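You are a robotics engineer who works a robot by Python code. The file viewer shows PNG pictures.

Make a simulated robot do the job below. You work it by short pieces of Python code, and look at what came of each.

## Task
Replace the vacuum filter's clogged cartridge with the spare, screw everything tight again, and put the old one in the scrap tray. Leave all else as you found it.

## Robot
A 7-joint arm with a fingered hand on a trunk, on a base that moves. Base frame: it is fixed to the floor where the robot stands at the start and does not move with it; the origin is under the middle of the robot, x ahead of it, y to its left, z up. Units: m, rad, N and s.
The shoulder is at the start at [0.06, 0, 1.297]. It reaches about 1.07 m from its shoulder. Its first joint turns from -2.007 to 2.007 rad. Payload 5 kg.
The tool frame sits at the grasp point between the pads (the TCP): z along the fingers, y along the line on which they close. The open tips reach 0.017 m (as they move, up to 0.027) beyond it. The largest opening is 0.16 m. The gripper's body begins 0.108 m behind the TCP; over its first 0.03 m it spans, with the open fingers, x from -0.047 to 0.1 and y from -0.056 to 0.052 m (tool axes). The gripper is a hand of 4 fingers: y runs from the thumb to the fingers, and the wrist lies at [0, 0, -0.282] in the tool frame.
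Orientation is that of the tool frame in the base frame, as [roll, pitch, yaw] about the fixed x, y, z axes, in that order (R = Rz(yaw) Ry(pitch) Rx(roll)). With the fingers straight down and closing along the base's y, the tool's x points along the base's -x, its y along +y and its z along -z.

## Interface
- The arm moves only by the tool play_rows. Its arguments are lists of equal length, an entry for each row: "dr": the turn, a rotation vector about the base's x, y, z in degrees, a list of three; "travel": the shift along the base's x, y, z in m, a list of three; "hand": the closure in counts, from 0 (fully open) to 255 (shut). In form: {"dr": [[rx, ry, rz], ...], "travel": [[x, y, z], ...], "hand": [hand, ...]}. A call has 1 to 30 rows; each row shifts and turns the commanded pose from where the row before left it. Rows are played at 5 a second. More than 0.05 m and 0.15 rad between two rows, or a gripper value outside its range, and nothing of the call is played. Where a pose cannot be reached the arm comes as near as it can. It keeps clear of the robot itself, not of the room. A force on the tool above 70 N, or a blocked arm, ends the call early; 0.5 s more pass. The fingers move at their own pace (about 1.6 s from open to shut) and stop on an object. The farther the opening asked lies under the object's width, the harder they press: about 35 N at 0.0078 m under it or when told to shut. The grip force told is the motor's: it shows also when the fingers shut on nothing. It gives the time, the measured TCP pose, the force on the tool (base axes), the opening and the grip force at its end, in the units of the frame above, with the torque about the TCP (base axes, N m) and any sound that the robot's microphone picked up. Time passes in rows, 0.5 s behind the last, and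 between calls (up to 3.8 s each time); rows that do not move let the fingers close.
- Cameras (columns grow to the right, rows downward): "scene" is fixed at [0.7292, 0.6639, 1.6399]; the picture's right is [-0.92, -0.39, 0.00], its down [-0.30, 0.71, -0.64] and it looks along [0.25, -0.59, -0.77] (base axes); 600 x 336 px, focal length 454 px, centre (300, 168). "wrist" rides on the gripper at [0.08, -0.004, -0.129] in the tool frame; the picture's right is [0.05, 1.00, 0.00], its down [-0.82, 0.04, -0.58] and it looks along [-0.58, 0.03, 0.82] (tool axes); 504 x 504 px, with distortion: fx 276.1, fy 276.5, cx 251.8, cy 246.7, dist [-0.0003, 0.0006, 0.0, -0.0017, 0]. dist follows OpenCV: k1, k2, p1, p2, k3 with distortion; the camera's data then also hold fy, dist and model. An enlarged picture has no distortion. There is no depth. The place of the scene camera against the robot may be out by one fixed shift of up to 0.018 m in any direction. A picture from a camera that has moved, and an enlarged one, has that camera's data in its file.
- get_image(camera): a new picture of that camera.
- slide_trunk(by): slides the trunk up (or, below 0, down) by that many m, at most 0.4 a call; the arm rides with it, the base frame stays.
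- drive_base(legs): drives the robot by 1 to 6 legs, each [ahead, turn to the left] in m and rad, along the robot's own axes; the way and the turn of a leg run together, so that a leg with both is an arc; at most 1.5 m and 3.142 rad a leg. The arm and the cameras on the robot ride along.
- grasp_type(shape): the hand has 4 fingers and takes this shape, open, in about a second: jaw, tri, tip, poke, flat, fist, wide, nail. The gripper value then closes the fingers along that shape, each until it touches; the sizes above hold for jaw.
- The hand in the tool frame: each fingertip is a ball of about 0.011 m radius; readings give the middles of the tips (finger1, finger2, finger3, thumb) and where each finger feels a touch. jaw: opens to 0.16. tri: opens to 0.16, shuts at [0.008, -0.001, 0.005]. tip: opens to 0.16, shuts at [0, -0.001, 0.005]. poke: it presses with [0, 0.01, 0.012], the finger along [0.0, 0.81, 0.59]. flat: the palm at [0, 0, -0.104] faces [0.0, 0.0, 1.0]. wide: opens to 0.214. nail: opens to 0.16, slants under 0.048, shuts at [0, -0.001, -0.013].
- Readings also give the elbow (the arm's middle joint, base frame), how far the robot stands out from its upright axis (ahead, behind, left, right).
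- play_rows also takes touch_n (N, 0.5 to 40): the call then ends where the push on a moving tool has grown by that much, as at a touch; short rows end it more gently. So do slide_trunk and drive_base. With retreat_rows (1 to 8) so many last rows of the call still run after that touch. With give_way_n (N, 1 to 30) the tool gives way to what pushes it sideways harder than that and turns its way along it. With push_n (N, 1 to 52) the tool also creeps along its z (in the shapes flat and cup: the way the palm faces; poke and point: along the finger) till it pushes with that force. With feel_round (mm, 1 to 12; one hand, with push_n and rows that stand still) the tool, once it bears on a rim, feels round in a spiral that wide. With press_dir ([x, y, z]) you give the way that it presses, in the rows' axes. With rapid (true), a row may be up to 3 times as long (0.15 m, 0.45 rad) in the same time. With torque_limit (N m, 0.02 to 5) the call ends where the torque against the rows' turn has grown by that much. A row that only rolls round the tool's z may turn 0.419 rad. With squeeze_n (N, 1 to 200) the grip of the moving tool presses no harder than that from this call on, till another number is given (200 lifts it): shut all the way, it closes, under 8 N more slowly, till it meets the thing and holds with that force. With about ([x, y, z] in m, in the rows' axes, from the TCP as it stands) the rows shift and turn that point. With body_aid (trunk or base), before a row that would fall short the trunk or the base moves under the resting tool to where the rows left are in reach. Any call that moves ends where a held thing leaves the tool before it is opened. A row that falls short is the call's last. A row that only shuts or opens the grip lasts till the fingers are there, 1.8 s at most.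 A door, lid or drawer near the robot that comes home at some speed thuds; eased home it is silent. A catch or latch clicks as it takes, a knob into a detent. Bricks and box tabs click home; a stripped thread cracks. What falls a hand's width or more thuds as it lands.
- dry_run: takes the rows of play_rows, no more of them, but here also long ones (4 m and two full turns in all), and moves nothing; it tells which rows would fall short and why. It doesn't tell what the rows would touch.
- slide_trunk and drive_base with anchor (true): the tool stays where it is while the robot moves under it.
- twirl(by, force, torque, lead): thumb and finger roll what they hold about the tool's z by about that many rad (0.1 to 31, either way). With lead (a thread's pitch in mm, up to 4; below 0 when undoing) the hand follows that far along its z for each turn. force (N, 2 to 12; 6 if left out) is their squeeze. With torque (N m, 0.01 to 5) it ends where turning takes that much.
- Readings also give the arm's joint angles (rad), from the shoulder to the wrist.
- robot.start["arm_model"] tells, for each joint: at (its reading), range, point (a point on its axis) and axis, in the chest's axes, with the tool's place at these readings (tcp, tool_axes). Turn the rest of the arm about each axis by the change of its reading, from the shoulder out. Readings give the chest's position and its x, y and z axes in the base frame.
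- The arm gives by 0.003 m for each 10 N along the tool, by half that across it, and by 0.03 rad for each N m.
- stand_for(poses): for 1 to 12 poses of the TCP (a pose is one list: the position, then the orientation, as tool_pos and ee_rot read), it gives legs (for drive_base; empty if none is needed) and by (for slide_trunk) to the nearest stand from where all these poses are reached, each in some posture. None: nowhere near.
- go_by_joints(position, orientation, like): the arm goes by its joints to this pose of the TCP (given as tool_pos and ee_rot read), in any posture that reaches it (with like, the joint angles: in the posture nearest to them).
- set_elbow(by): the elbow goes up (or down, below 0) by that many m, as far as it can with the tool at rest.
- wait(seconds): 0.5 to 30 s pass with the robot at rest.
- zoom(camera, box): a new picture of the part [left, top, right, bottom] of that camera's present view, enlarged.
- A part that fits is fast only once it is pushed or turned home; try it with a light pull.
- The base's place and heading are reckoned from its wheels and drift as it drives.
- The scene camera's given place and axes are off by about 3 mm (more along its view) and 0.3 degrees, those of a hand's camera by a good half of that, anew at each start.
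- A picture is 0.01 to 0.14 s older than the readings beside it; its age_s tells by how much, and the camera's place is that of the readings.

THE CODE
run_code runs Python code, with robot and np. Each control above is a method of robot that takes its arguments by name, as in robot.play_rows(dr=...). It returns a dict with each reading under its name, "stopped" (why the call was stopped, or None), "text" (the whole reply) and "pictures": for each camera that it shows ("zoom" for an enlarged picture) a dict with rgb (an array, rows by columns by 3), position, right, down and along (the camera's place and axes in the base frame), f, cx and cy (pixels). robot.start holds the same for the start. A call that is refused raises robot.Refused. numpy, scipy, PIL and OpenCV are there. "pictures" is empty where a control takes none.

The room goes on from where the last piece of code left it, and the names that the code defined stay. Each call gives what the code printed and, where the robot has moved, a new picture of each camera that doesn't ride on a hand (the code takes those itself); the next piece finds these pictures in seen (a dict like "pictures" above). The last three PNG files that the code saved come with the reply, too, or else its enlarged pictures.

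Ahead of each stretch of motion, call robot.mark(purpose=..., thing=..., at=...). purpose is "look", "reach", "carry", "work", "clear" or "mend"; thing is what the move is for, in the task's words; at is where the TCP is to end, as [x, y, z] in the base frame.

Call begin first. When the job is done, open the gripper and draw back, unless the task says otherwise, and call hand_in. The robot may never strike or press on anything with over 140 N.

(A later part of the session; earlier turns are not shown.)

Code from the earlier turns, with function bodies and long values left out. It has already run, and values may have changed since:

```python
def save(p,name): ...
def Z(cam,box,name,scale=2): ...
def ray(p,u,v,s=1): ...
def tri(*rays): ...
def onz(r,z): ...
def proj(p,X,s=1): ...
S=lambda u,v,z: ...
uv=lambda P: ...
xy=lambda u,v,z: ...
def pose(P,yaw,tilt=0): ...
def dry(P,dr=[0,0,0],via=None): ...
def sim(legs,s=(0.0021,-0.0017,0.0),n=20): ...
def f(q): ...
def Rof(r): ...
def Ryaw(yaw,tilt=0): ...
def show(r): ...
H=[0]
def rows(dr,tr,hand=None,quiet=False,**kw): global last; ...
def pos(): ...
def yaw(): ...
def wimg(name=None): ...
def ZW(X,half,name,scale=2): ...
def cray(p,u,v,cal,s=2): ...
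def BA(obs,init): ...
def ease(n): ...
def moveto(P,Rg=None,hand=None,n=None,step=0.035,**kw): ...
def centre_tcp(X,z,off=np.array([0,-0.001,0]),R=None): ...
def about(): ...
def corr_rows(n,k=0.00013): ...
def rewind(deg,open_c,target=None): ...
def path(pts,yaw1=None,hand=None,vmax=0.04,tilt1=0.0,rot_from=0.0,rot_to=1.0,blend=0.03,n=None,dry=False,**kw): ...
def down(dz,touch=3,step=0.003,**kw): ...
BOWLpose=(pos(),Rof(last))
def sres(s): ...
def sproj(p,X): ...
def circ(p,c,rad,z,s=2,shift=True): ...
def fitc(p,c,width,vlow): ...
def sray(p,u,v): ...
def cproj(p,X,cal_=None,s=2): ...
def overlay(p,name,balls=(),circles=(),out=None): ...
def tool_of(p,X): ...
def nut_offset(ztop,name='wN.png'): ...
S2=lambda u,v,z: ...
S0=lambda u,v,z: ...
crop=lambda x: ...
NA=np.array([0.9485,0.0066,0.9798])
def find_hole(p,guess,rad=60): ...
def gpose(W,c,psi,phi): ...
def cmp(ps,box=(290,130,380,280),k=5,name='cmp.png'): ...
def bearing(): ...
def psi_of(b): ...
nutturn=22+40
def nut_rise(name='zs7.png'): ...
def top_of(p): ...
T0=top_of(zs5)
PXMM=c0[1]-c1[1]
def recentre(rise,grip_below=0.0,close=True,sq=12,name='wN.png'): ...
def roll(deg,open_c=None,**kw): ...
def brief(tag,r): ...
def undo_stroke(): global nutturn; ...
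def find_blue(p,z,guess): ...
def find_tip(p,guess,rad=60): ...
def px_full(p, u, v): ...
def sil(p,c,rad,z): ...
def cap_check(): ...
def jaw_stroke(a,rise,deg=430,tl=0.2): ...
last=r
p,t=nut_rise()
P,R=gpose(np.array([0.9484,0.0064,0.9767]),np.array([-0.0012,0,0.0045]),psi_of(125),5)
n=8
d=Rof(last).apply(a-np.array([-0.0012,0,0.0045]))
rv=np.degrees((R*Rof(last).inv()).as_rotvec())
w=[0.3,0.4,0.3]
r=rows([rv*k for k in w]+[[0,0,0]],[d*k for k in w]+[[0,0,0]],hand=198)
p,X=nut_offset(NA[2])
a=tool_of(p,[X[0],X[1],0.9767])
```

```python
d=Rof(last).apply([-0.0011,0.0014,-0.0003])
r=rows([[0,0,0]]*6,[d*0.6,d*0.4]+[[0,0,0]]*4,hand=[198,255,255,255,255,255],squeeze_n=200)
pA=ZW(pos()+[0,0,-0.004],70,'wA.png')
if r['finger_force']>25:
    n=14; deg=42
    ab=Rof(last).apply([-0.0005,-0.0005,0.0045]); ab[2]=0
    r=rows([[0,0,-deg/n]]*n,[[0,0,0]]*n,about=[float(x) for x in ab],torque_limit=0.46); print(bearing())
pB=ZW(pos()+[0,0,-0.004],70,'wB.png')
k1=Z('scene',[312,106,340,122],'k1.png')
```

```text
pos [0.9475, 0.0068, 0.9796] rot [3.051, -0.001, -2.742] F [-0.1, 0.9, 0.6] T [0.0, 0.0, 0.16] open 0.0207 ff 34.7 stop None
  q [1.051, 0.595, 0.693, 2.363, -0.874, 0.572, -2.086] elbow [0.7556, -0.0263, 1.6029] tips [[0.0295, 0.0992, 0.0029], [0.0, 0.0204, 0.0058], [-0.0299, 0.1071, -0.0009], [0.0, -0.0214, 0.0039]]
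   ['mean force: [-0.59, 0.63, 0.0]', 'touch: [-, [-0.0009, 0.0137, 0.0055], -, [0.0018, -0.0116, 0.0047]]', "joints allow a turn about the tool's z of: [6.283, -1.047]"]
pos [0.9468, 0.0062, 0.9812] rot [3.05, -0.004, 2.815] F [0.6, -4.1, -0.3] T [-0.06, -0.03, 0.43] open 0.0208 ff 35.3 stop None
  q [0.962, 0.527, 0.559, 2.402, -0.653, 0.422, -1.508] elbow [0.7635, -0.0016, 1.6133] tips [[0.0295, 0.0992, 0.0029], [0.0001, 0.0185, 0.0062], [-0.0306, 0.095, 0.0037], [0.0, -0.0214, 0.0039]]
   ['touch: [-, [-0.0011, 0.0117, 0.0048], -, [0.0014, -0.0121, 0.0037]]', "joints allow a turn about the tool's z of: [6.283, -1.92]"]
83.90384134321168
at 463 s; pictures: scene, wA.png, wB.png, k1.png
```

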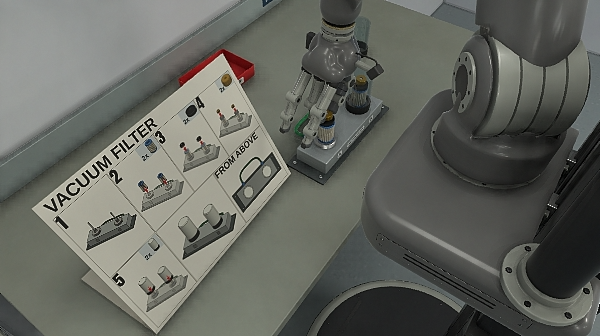

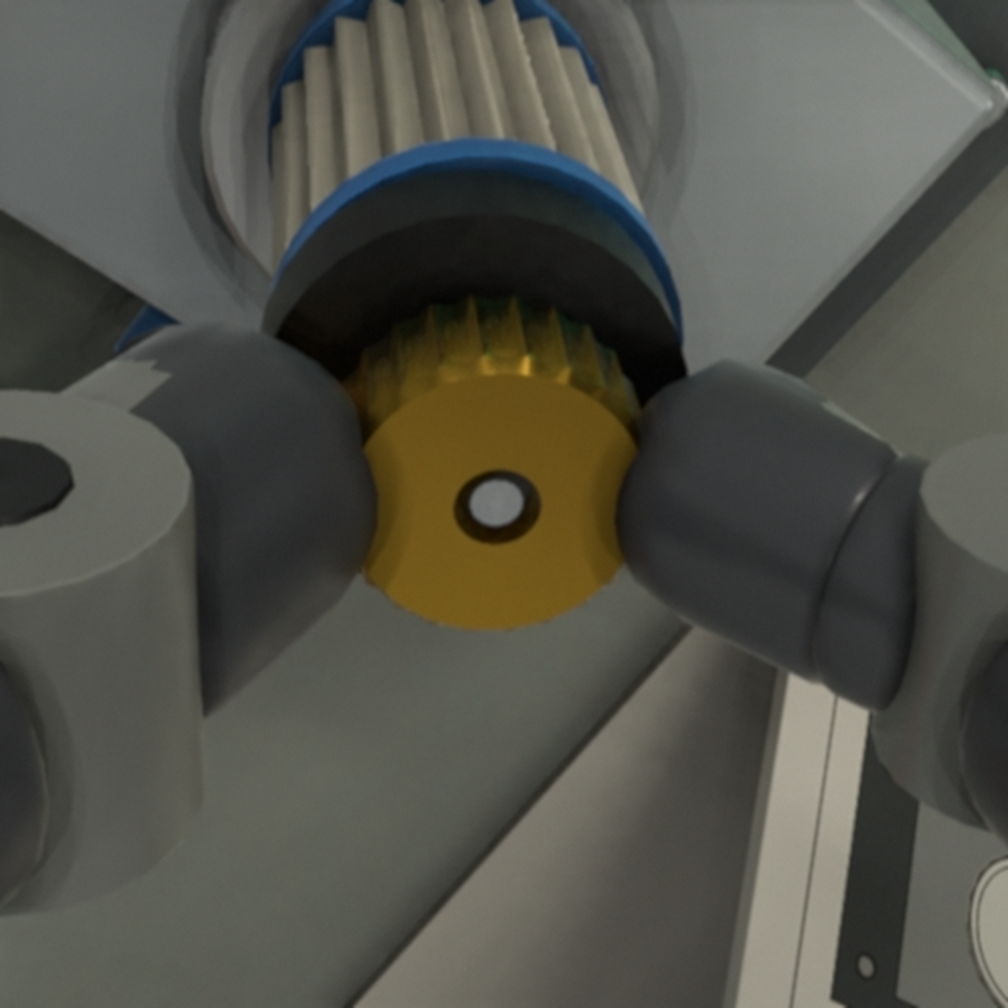

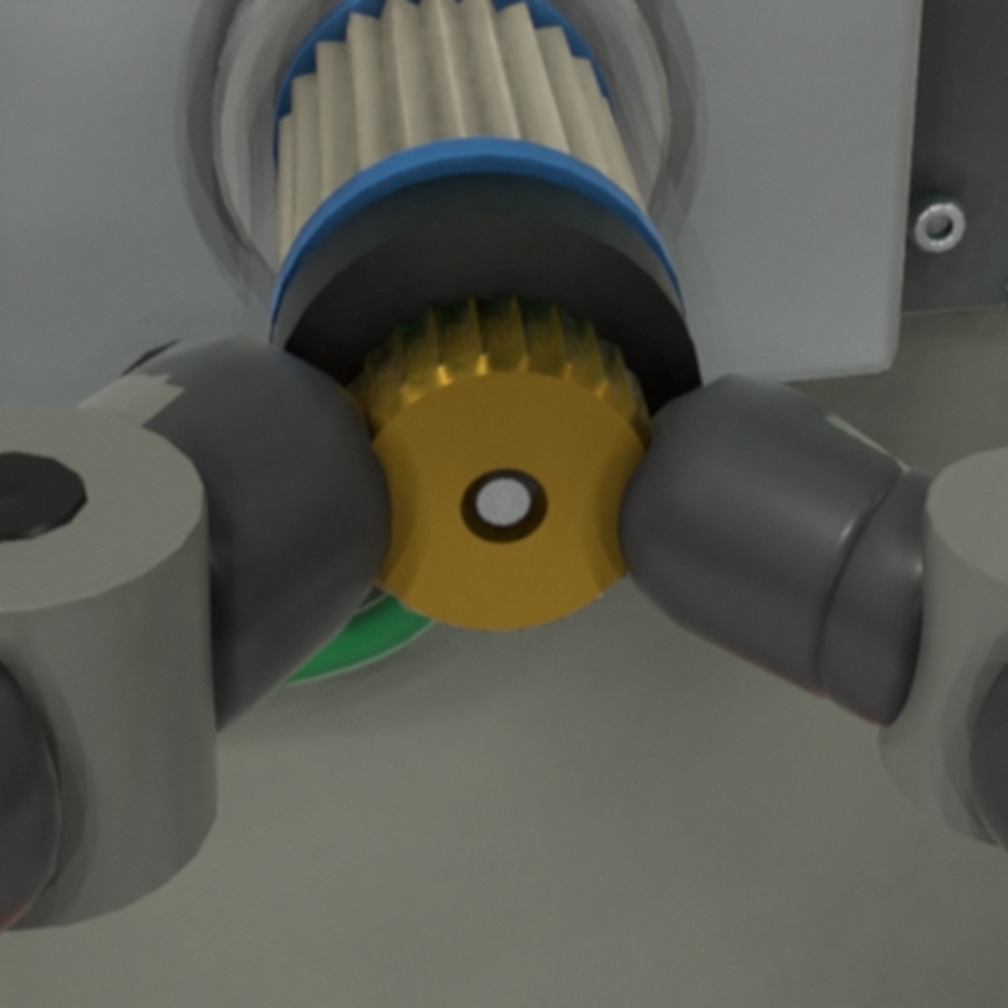

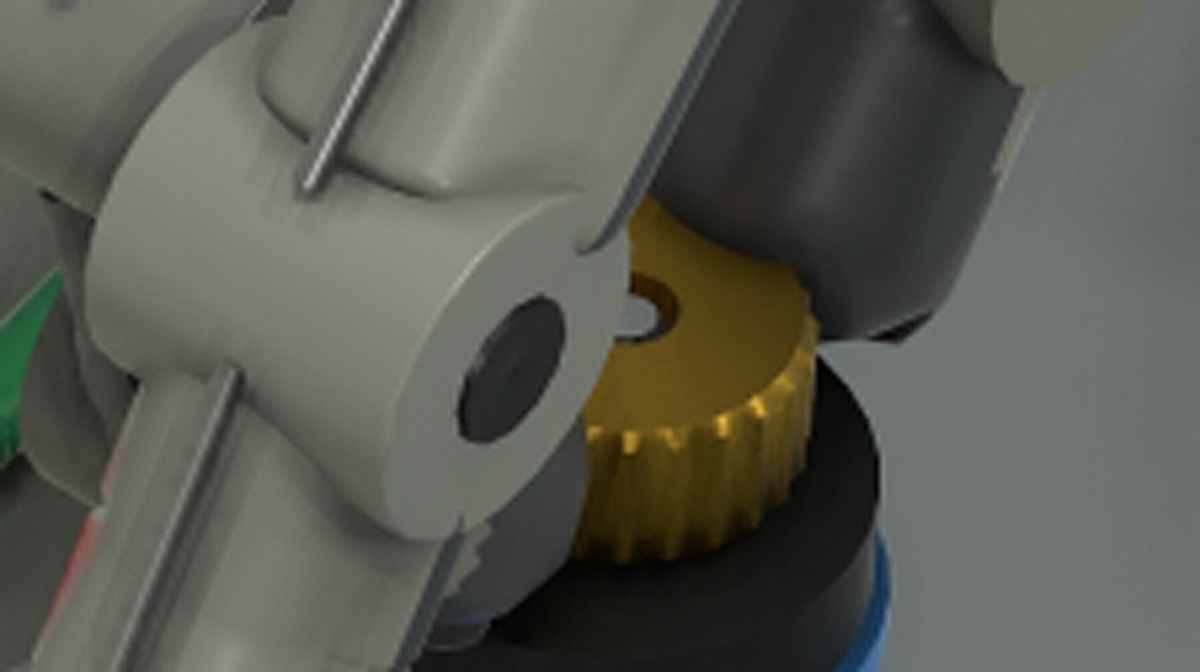

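```python
print('nutturn',nutturn)
n=3; deg=7
r=rows([[0,0,-deg/n]]*n+[[0,0,0]]*2,[[0,0,0]]*(n+2),about=[float(x) for x in ab],torque_limit=0.15); print(bearing())
pC=ZW(pos()+[0,0,-0.004],70,'wC.png')
k2=Z('scene',[312,106,340,122],'k2.png')
```

```text
nutturn 1628
pos [0.9467, 0.0061, 0.9813] rot [3.054, -0.001, 2.695] F [0.4, -3.1, 0.2] T [-0.05, 0.02, 0.46] open 0.0208 ff 34.8 stop None
  q [0.934, 0.513, 0.527, 2.412, -0.616, 0.391, -1.407] elbow [0.7667, 0.0013, 1.6161] tips [[0.0295, 0.0992, 0.0029], [0.0001, 0.0185, 0.0062], [-0.0306, 0.095, 0.0037], [0.0, -0.0214, 0.0039]]
   ['mean force: [0.67, -3.18, -0.33]', 'touch: [-, [-0.0008, 0.0123, 0.0052], -, [0.0011, -0.012, 0.004]]', "joints allow a turn about the tool's z of: [6.283, -2.094]"]
77.04436656957246
at 464 s; pictures: scene, wC.png, k2.png
```

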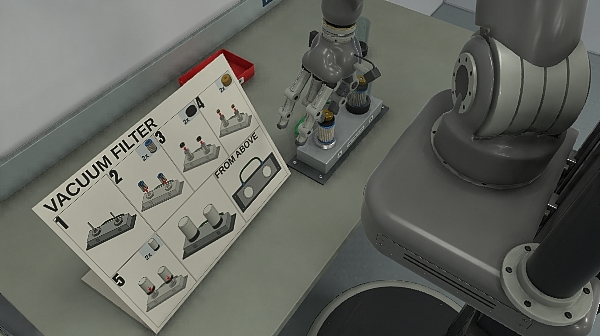

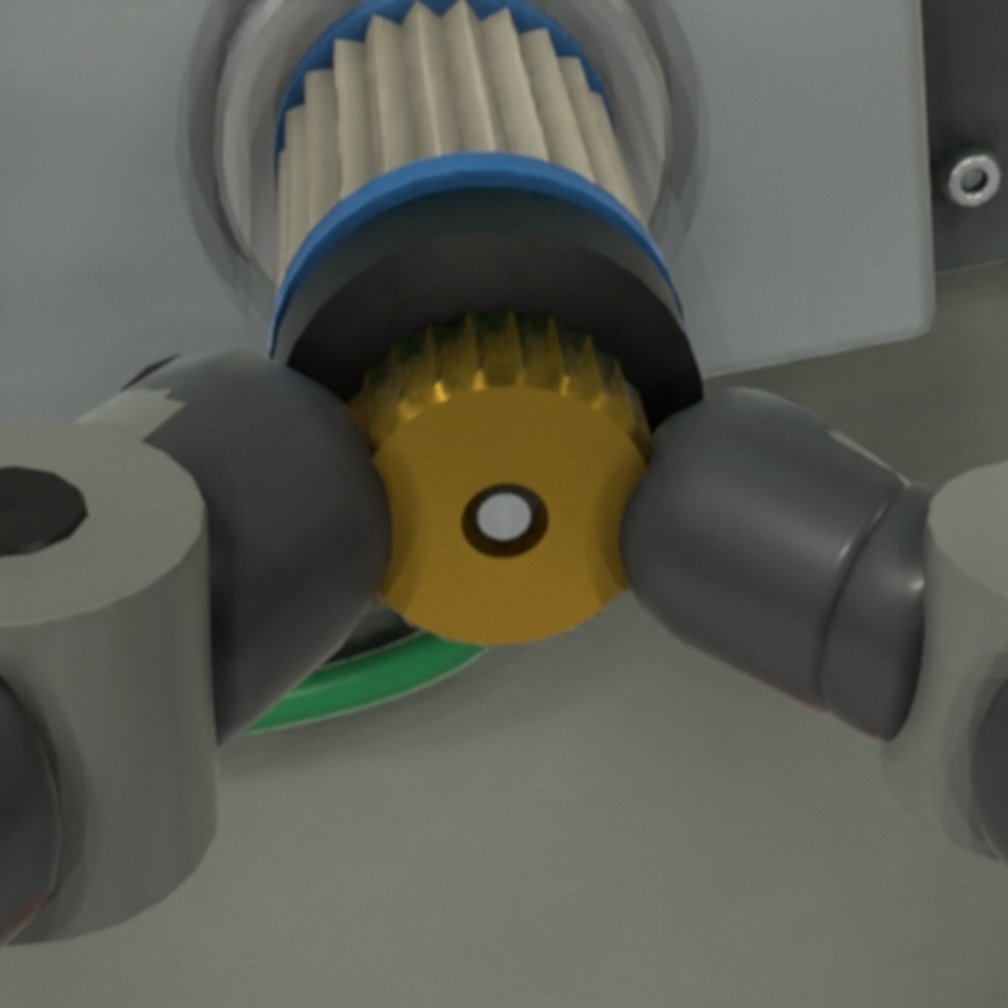

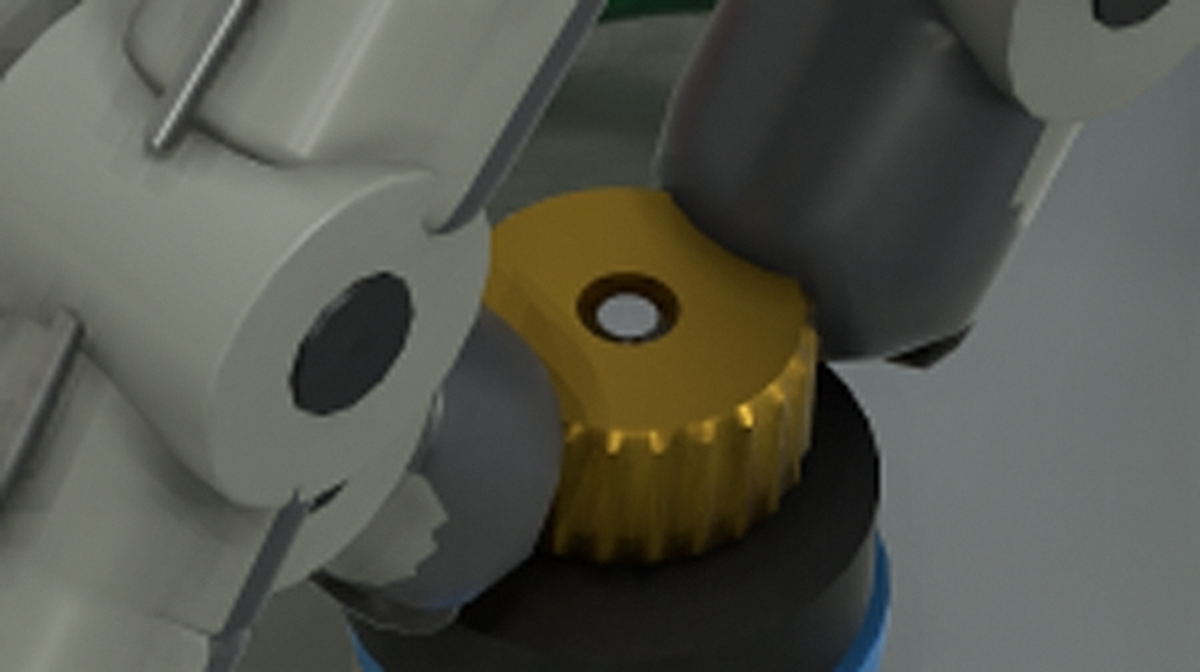

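```python
p,t=nut_rise(); print('rise',(T0-t)/PXMM)
n=4; deg=9
r=rows([[0,0,-deg/n]]*n+[[0,0,0]]*2,[[0,0,0]]*(n+2),about=[float(x) for x in ab],torque_limit=0.12); print(bearing())
pD=ZW(pos()+[0,0,-0.004],70,'wD.png')
k3=Z('scene',[312,106,340,122],'k3.png')
p,t=nut_rise(); print('rise',(T0-t)/PXMM)
```

```text
rise -0.17630201915304786
pos [0.9499, 0.0035, 0.9823] rot [3.05, 0.001, 2.525] F [4.6, -6.9, -0.1] T [-0.06, 0.0, 0.12] open 0.0199 ff 35.2 stop None
  q [0.902, 0.501, 0.489, 2.417, -0.557, 0.356, -1.276] elbow [0.7691, 0.0109, 1.6202] tips [[0.0295, 0.0992, 0.0029], [-0.0002, 0.0177, 0.0051], [-0.0306, 0.095, 0.0037], [0.0, -0.0214, 0.0039]]
   ['mean force: [4.64, -6.26, -0.26]', 'touch: [-, [0.0018, 0.0109, 0.0053], -, [0.0035, -0.0117, 0.0039]]', "joints allow a turn about the tool's z of: [6.109, -2.269]"]
67.31437821181248
rise -0.19102965315122622
at 465 s; pictures: scene, wD.png, k3.png, zs7.png
```

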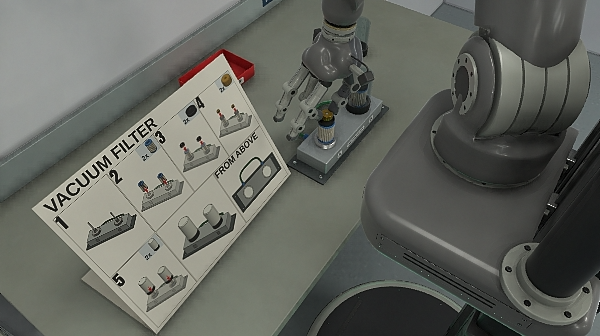

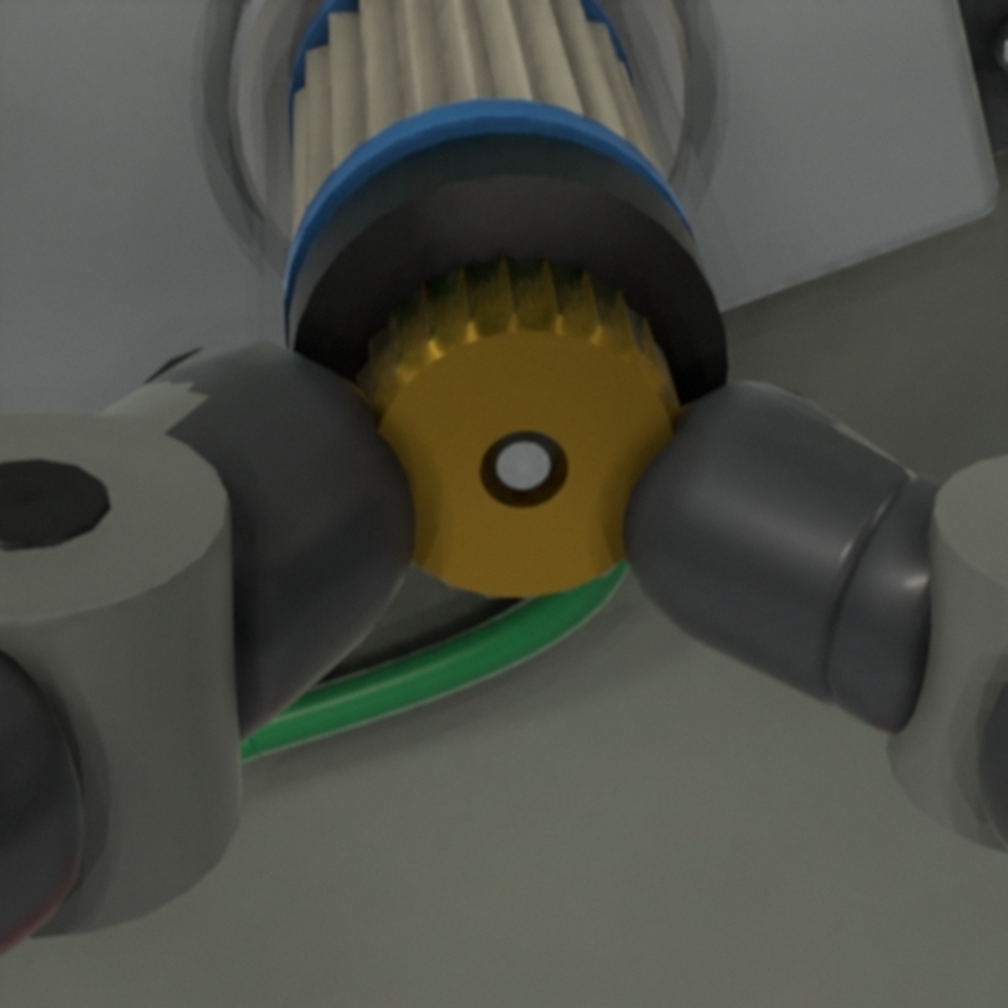

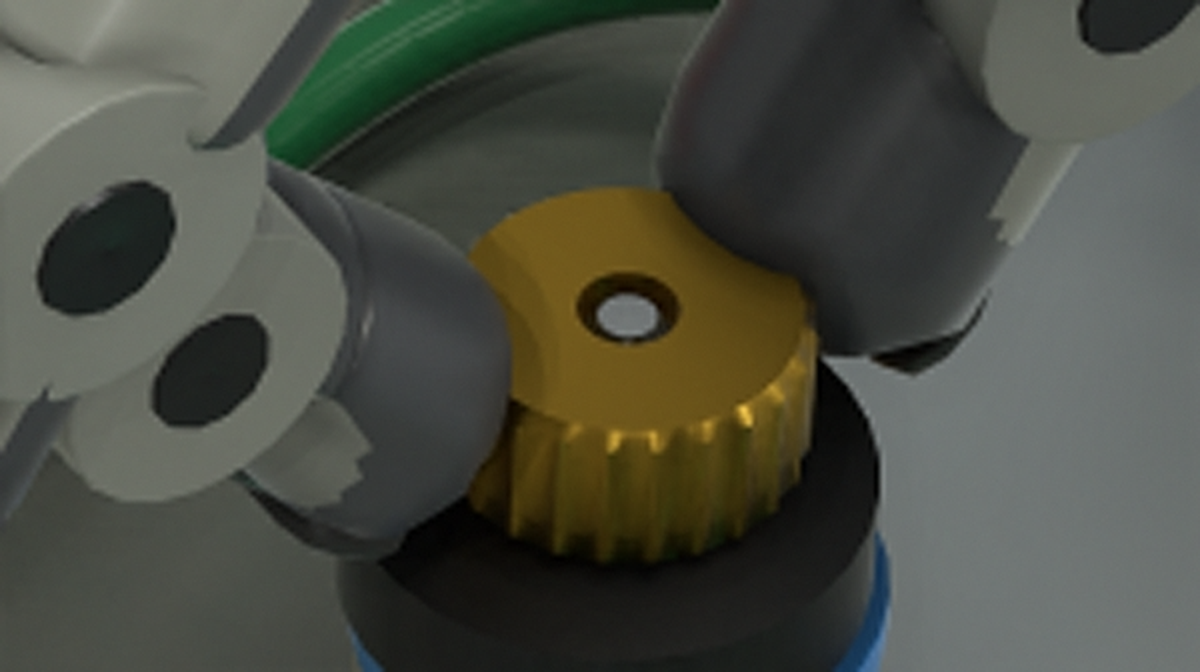

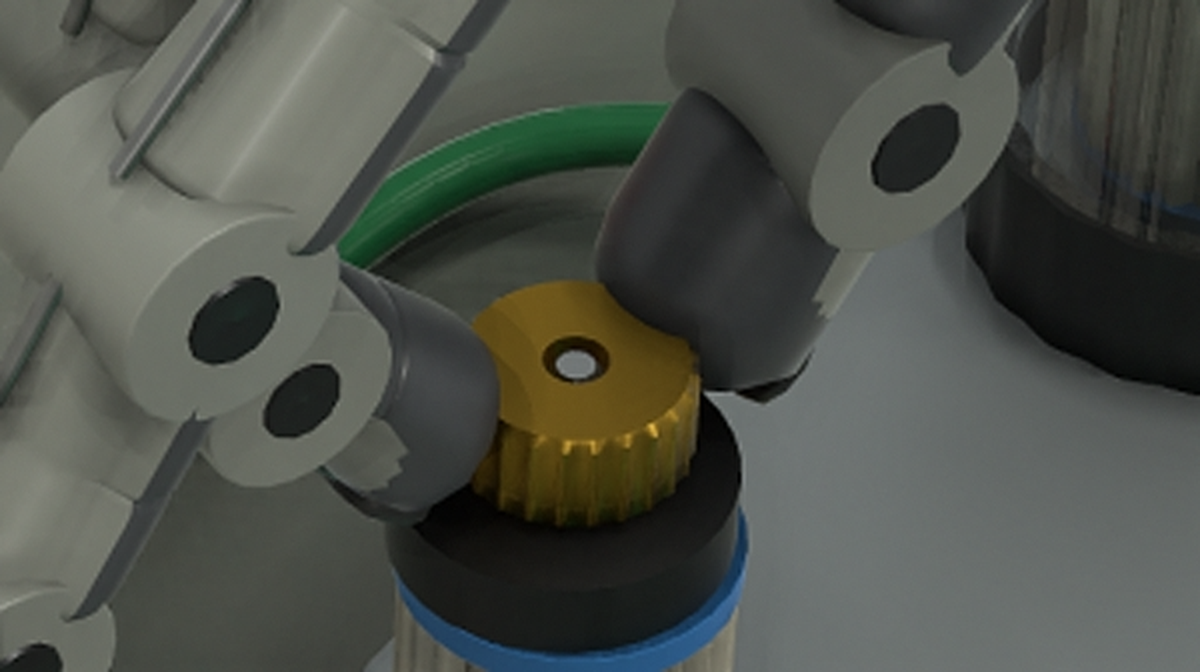

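```python
print(BOWLpose if not isinstance(BOWLpose,dict) else (BOWLpose['tool_pos'],BOWLpose['ee_rot']))
robot.mark(purpose='clear',thing='knurled nut',at=[0.948,0.005,1.05])
r=rows([[0,0,0]],[[0,0,0]],hand=185,quiet=True); brief('open',r)
robot.mark(purpose='reach',thing='bowl',at=[1.002,-0.3896,0.9125])
pts=[[0.949,0.003,1.065],[0.995,-0.33,1.065],[1.002,-0.3896,1.02]]
dy=np.radians(90-bearing())
r=path(pts,dy,rot_from=0.1,rot_to=0.8,blend=0.04,vmax=0.04)
print(bearing())
r=robot.grasp_type(shape='jaw'); last=r; H[0]=0; brief('jaw',r)
pw=wimg('w_full.png'); pw['tool_pos']=pos(); pw['R']=Rof(last)
zs=Z('scene',[280,104,380,160],'zs.png')
```

```text
(array([ 1.002 , -0.3896,  0.9125]), Rotation.from_matrix(array([[-0.9749,  0.2227,  0.0035],
                            [ 0.2227,  0.9749,  0.0019],
                            [-0.003 ,  0.0026, -1.    ]])))
open pos [0.9517, 0.0044, 0.9806] F [0.2, -0.8, 0.8] Tz 0.03 open 0.0443 ff 0.1 bear 67 
pos [0.9983, -0.3877, 1.0208] rot [-3.141, -0.005, 2.919] F [-0.3, 0.1, -0.3] T [0.0, 0.01, -0.01] open 0.0443 ff 0.0 stop None
  q [1.124, 0.991, 0.508, 1.257, -0.831, 1.199, -2.436] elbow [0.7599, -0.1328, 1.4762] tips [[0.0303, 0.1234, -0.013], [-0.0004, 0.0321, 0.006], [-0.0309, 0.1248, -0.0155], [0.0006, -0.0352, 0.0042]]
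   ["joints allow a turn about the tool's z of: [6.283, -0.698]"]
89.8838225258447
jaw pos [0.9982, -0.3875, 1.021] F [0.6, -0.7, 0.6] Tz 0.0 open 0.1595 ff 0.0 bear 90
at 473 s; pictures: scene, w_full.png, zs.png
```

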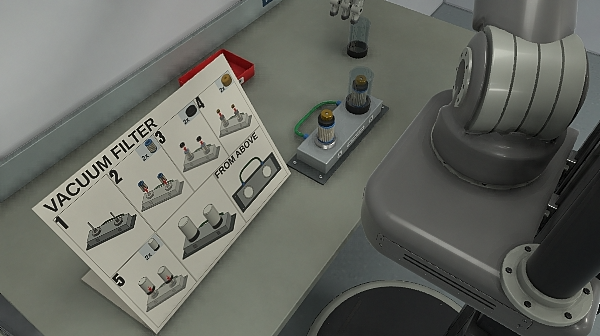

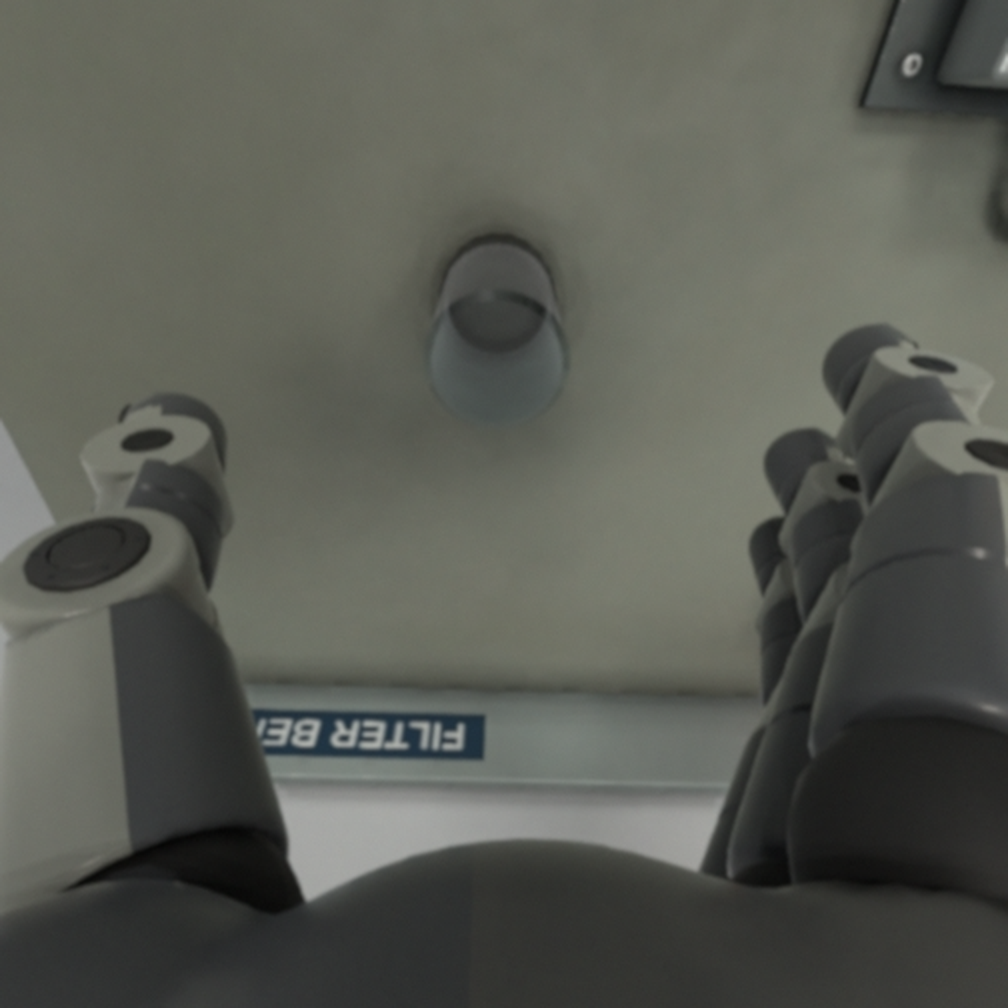

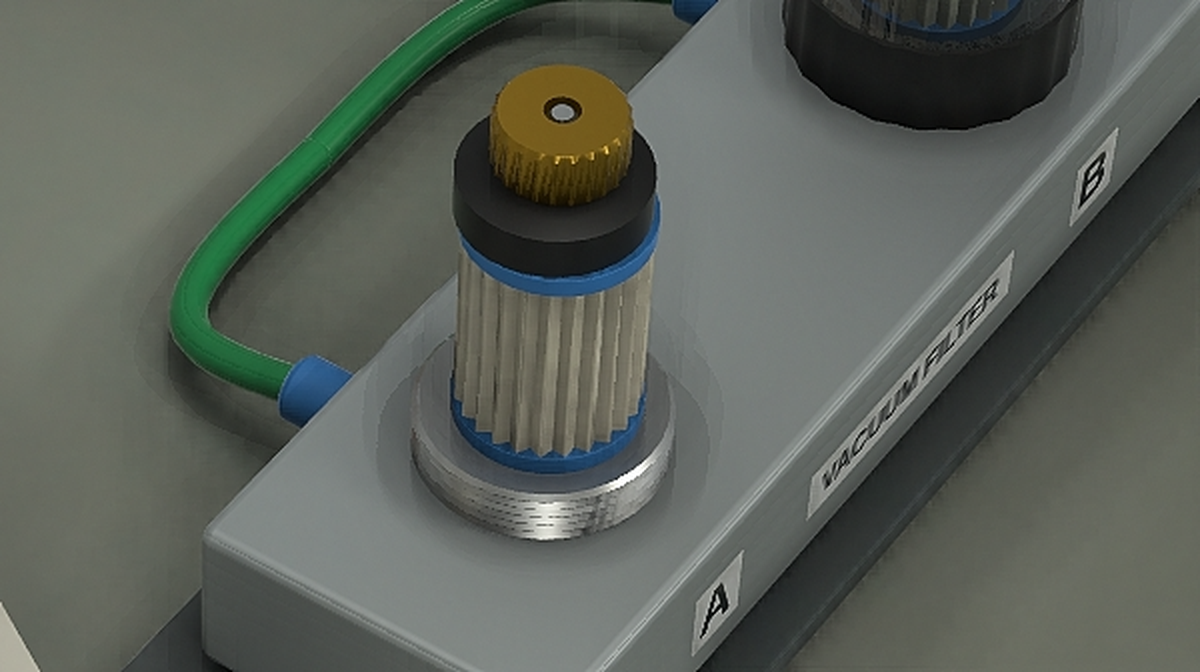

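```python
Bc=BOWLpose[0]+BOWLpose[1].apply([0.002,-0.002,0]); print(Bc)
pb=ZW([Bc[0],Bc[1],0.91],70,'wb.png')
overlay(pb,'ov.png',circles=[([Bc[0],Bc[1],0.9525],0.0275),([Bc[0],Bc[1],0.8525],0.030),([Bc[0],Bc[1],0.8725],0.030)])
```

```text
[ 0.9996 -0.3911  0.9125]
at 473 s; pictures: wb.png, ov.png
```

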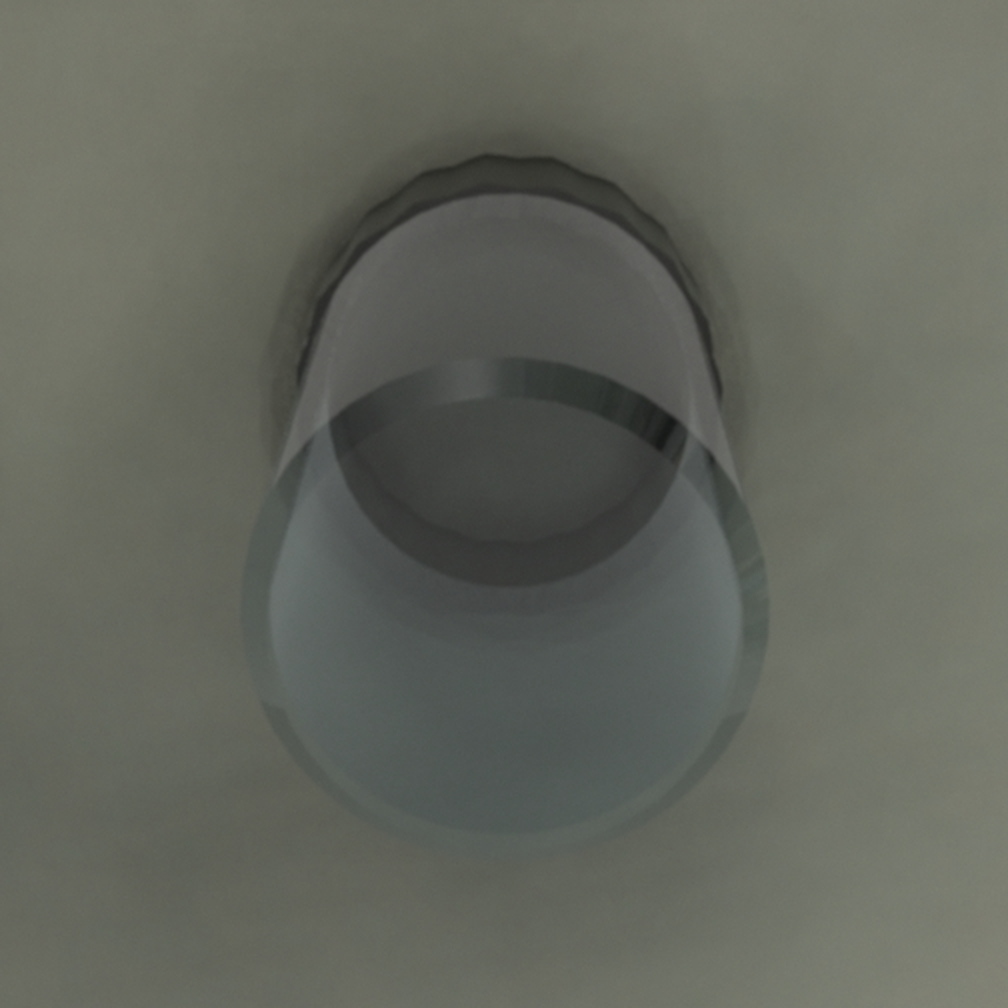

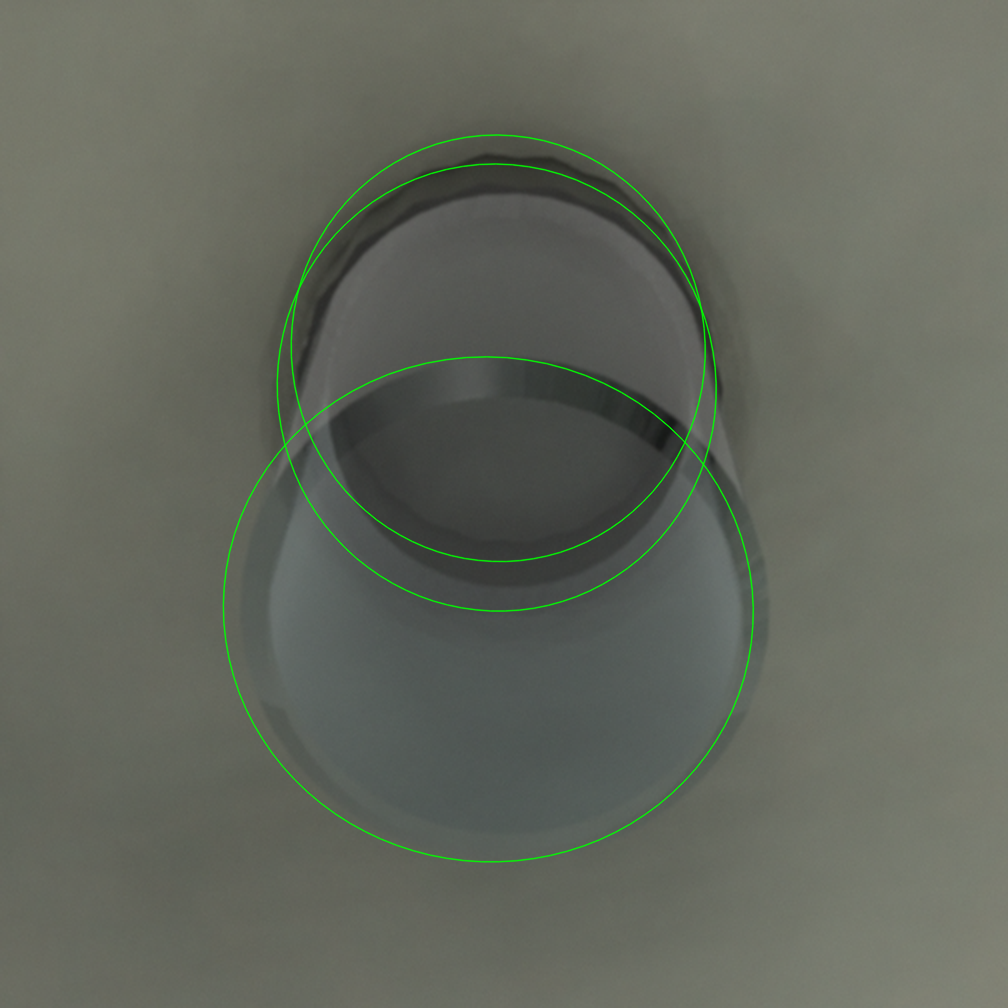

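```python
P=np.array([1.0004,-0.3892,0.9125])
robot.mark(purpose='reach',thing='bowl',at=[float(x) for x in P])
r=moveto(P,Ryaw(psi_of(90)),hand=118,n=7)
pb=ZW([Bc[0],Bc[1],0.93],110,'wb.png')
overlay(pb,'ov.png',circles=[([1.001,-0.3896,0.9525],0.0275),([1.001,-0.3896,0.8525],0.030)])
```

```text
pos [1.0007, -0.3889, 0.9122] rot [-3.141, -0.004, 2.919] F [0.4, -0.1, 0.3] T [-0.02, 0.0, 0.03] open 0.0934 ff 0.1 stop None
  q [1.087, 1.169, 0.461, 1.206, -0.836, 1.044, -2.363] elbow [0.7759, -0.1529, 1.414] tips [[0.0299, 0.0551, 0.0065], [0.0, 0.055, 0.0062], [-0.0301, 0.054, 0.006], [0.0, -0.0611, 0.0052]]
   ["joints allow a turn about the tool's z of: [6.283, -0.698]"]
at 475 s; pictures: scene, wb.png, ov.png
```

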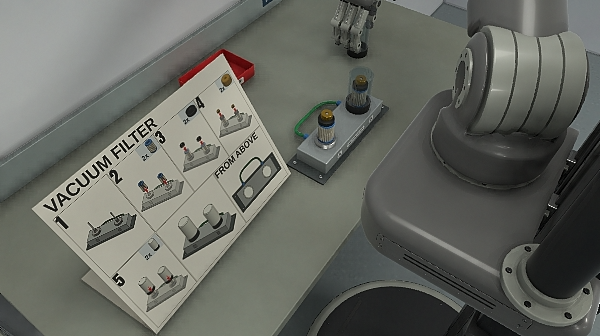

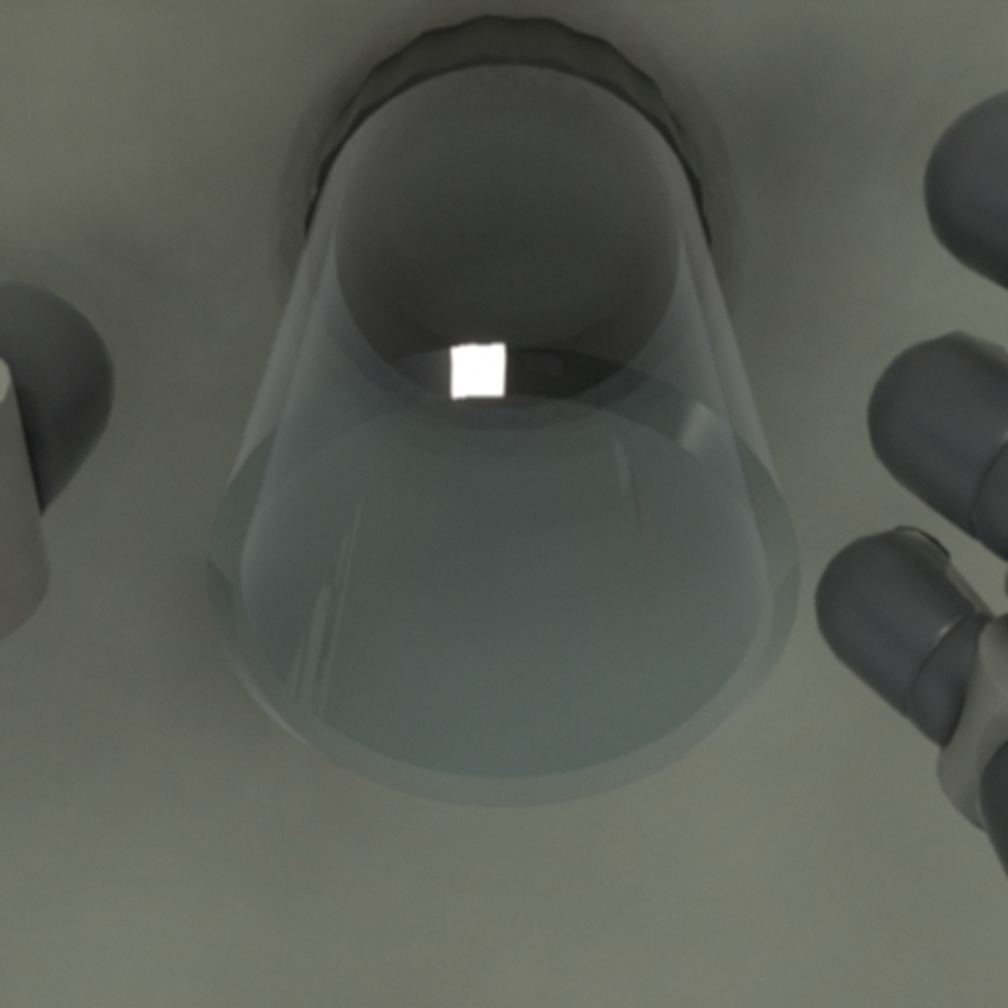

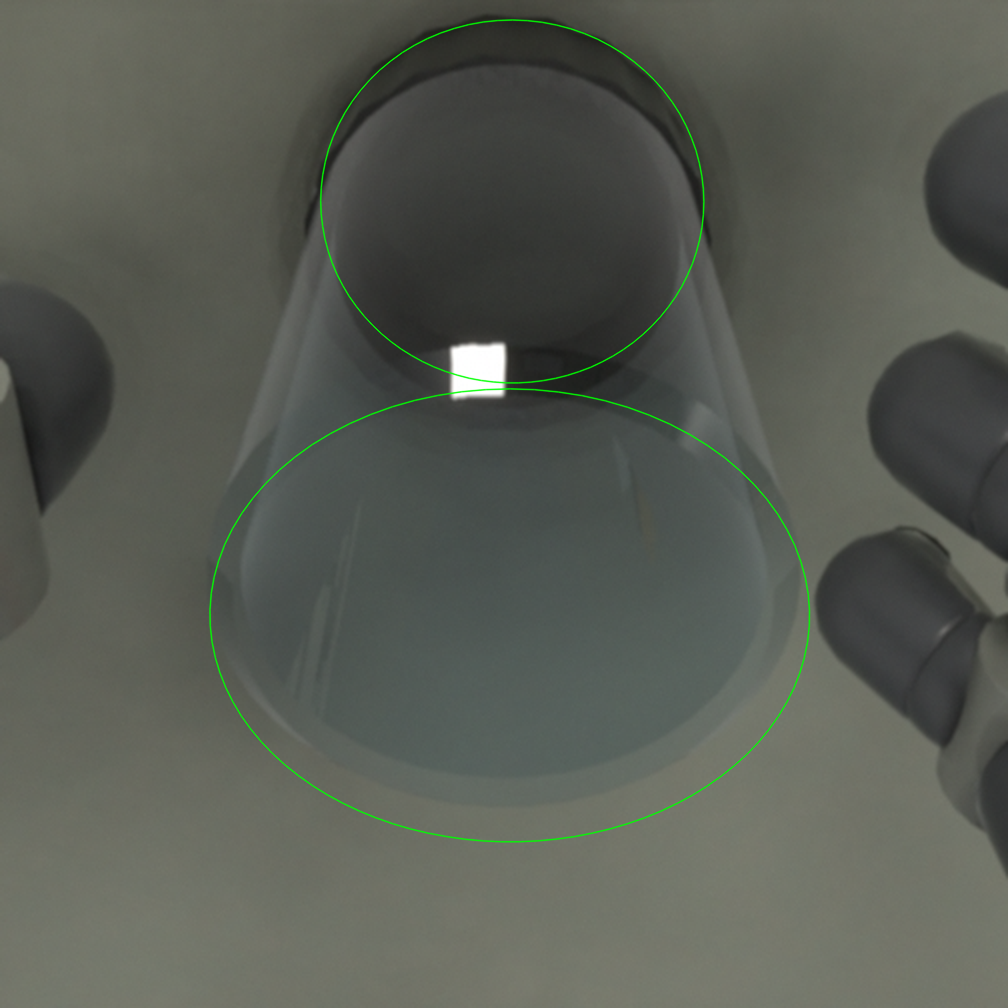

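```python
r=rows([[0,0,0]]*6,[[0,0,0]]*6,hand=255,squeeze_n=30)
pb=ZW([Bc[0],Bc[1],0.92],110,'wb.png')
overlay(pb,'ov.png',circles=[([1.001,-0.3896,0.9475],0.0275),([1.001,-0.3896,0.8525],0.030)])
```

```text
pos [1.0007, -0.3892, 0.9118] rot [-3.141, -0.004, 2.919] F [0.5, 0.2, 0.4] T [-0.05, -0.01, -0.04] open 0.0414 ff 29.5 stop None
  q [1.087, 1.169, 0.461, 1.206, -0.836, 1.042, -2.363] elbow [0.7759, -0.1529, 1.414] tips [[0.0296, 0.0225, 0.0052], [0.0001, 0.034, 0.0056], [-0.0294, 0.0147, 0.0067], [-0.0005, -0.0395, 0.0039]]
   ['mean force: [-0.09, 0.01, 0.1]', 'touch: [[0.0256, 0.0147, 0.006], [-0.0011, 0.0264, 0.0057], [-0.0238, 0.0099, 0.0062], [0.0013, -0.0315, 0.0041]]', "joints allow a turn about the tool's z of: [6.283, -0.698]"]
at 478 s; pictures: scene, wb.png, ov.png
```

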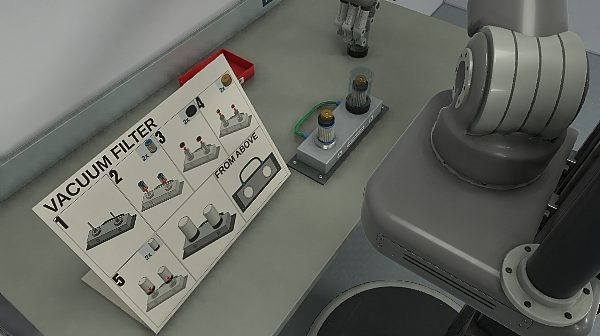

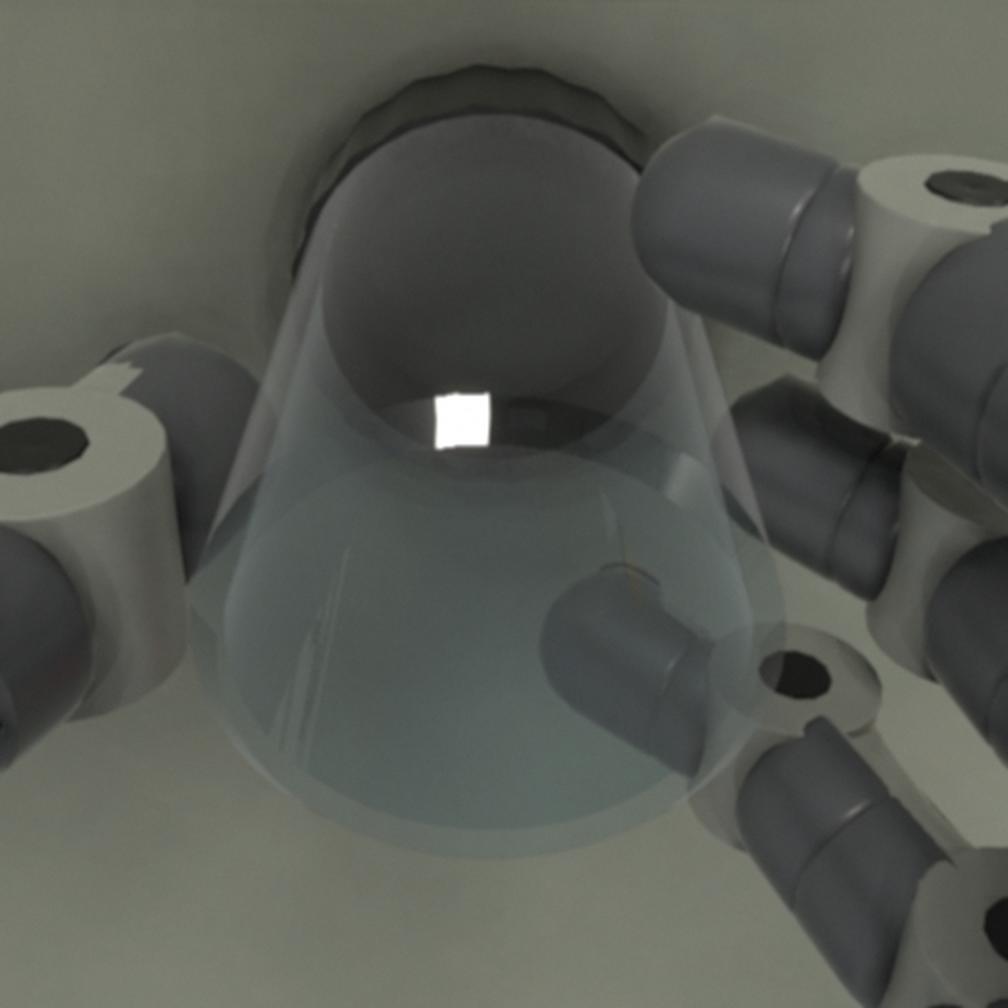

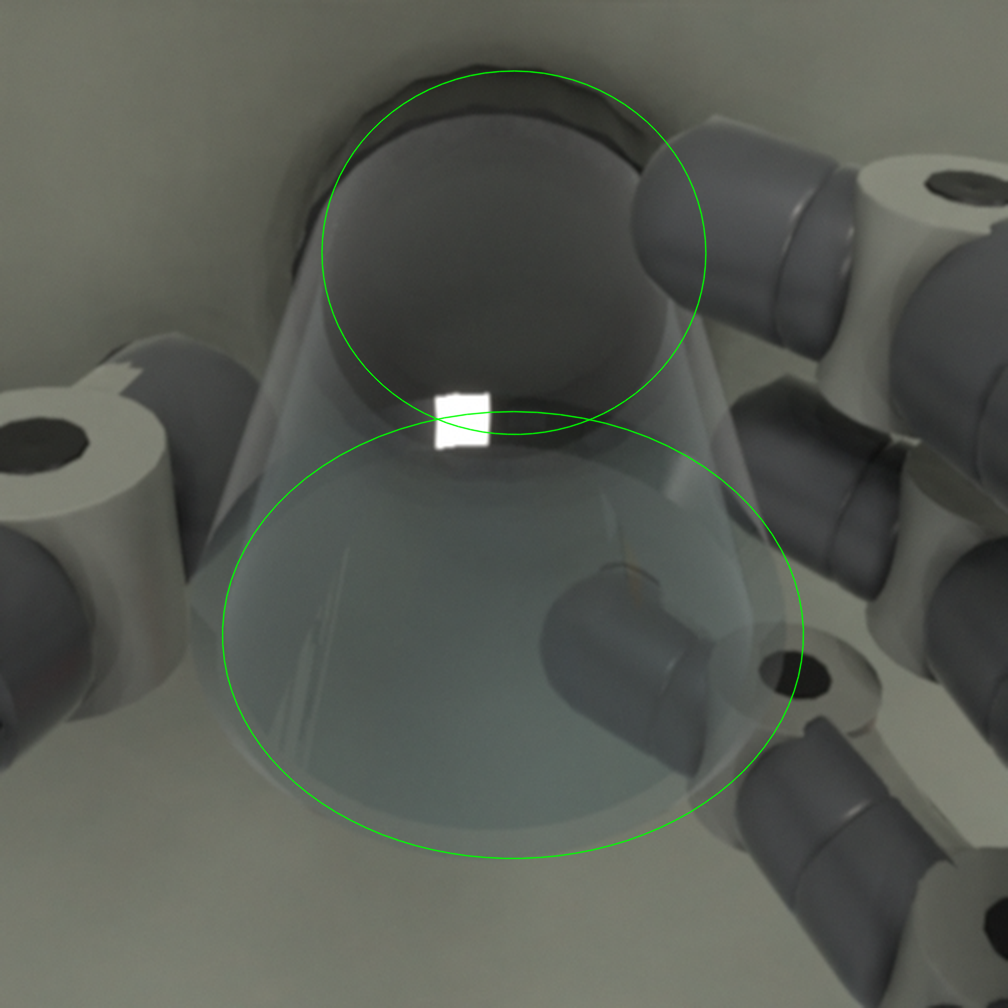

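```python
CB=np.array([0.0003,-0.003,0])
B1=185
Rg=Ryaw(psi_of(B1)); off=Rg.apply(CB)
goal=np.array([0.9486-off[0],0.0066-off[1],1.058]); print(goal)
robot.mark(purpose='carry',thing='bowl',at=[float(goal[0]),float(goal[1]),0.96])
pts=[[1.002,-0.385,1.03],[0.985,-0.2,1.095],[0.952,-0.02,1.09],goal]
dy=np.radians(B1-bearing())
path(pts,dy,rot_from=0.2,rot_to=0.92,blend=0.06,vmax=0.035,dry=True)
r=path(pts,dy,rot_from=0.2,rot_to=0.92,blend=0.06,vmax=0.035)
print(bearing())
pb=ZW(pos()+[0,0,-0.05],110,'wb.png')
zs=Z('scene',[270,70,390,160],'zs.png')
```

```text
[0.9457 0.0073 1.058 ]
19 every row is in reach
fingertips at the last pose, as now bent (base frame): [[0.92, -0.019, 1.052], [0.912, 0.012, 1.052], [0.934, 0.04, 1.052], [0.985, 0.003, 1.054]]
pos [0.945, 0.0075, 1.058] rot [-3.141, 0.005, -1.7] F [-0.1, 0.4, -0.2] T [0.04, -0.02, 0.04] open 0.041 ff 30.0 stop None
  q [1.621, 0.998, 1.496, 2.429, -1.578, 1.295, -2.889] elbow [0.6123, -0.1313, 1.5044] tips [[0.0308, 0.0208, 0.0053], [0.0001, 0.034, 0.0056], [-0.03, 0.0149, 0.0047], [-0.0007, -0.0391, 0.0036]]
   ['touch: [[0.0249, 0.0165, 0.0063], [-0.0014, 0.0269, 0.0057], [-0.0241, 0.0102, 0.0055], [0.0008, -0.0297, 0.004]]', "joints allow a turn about the tool's z of: [5.934, 0.0]"]
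185.23427739079847
at 482 s; pictures: scene, wb.png, zs.png
```

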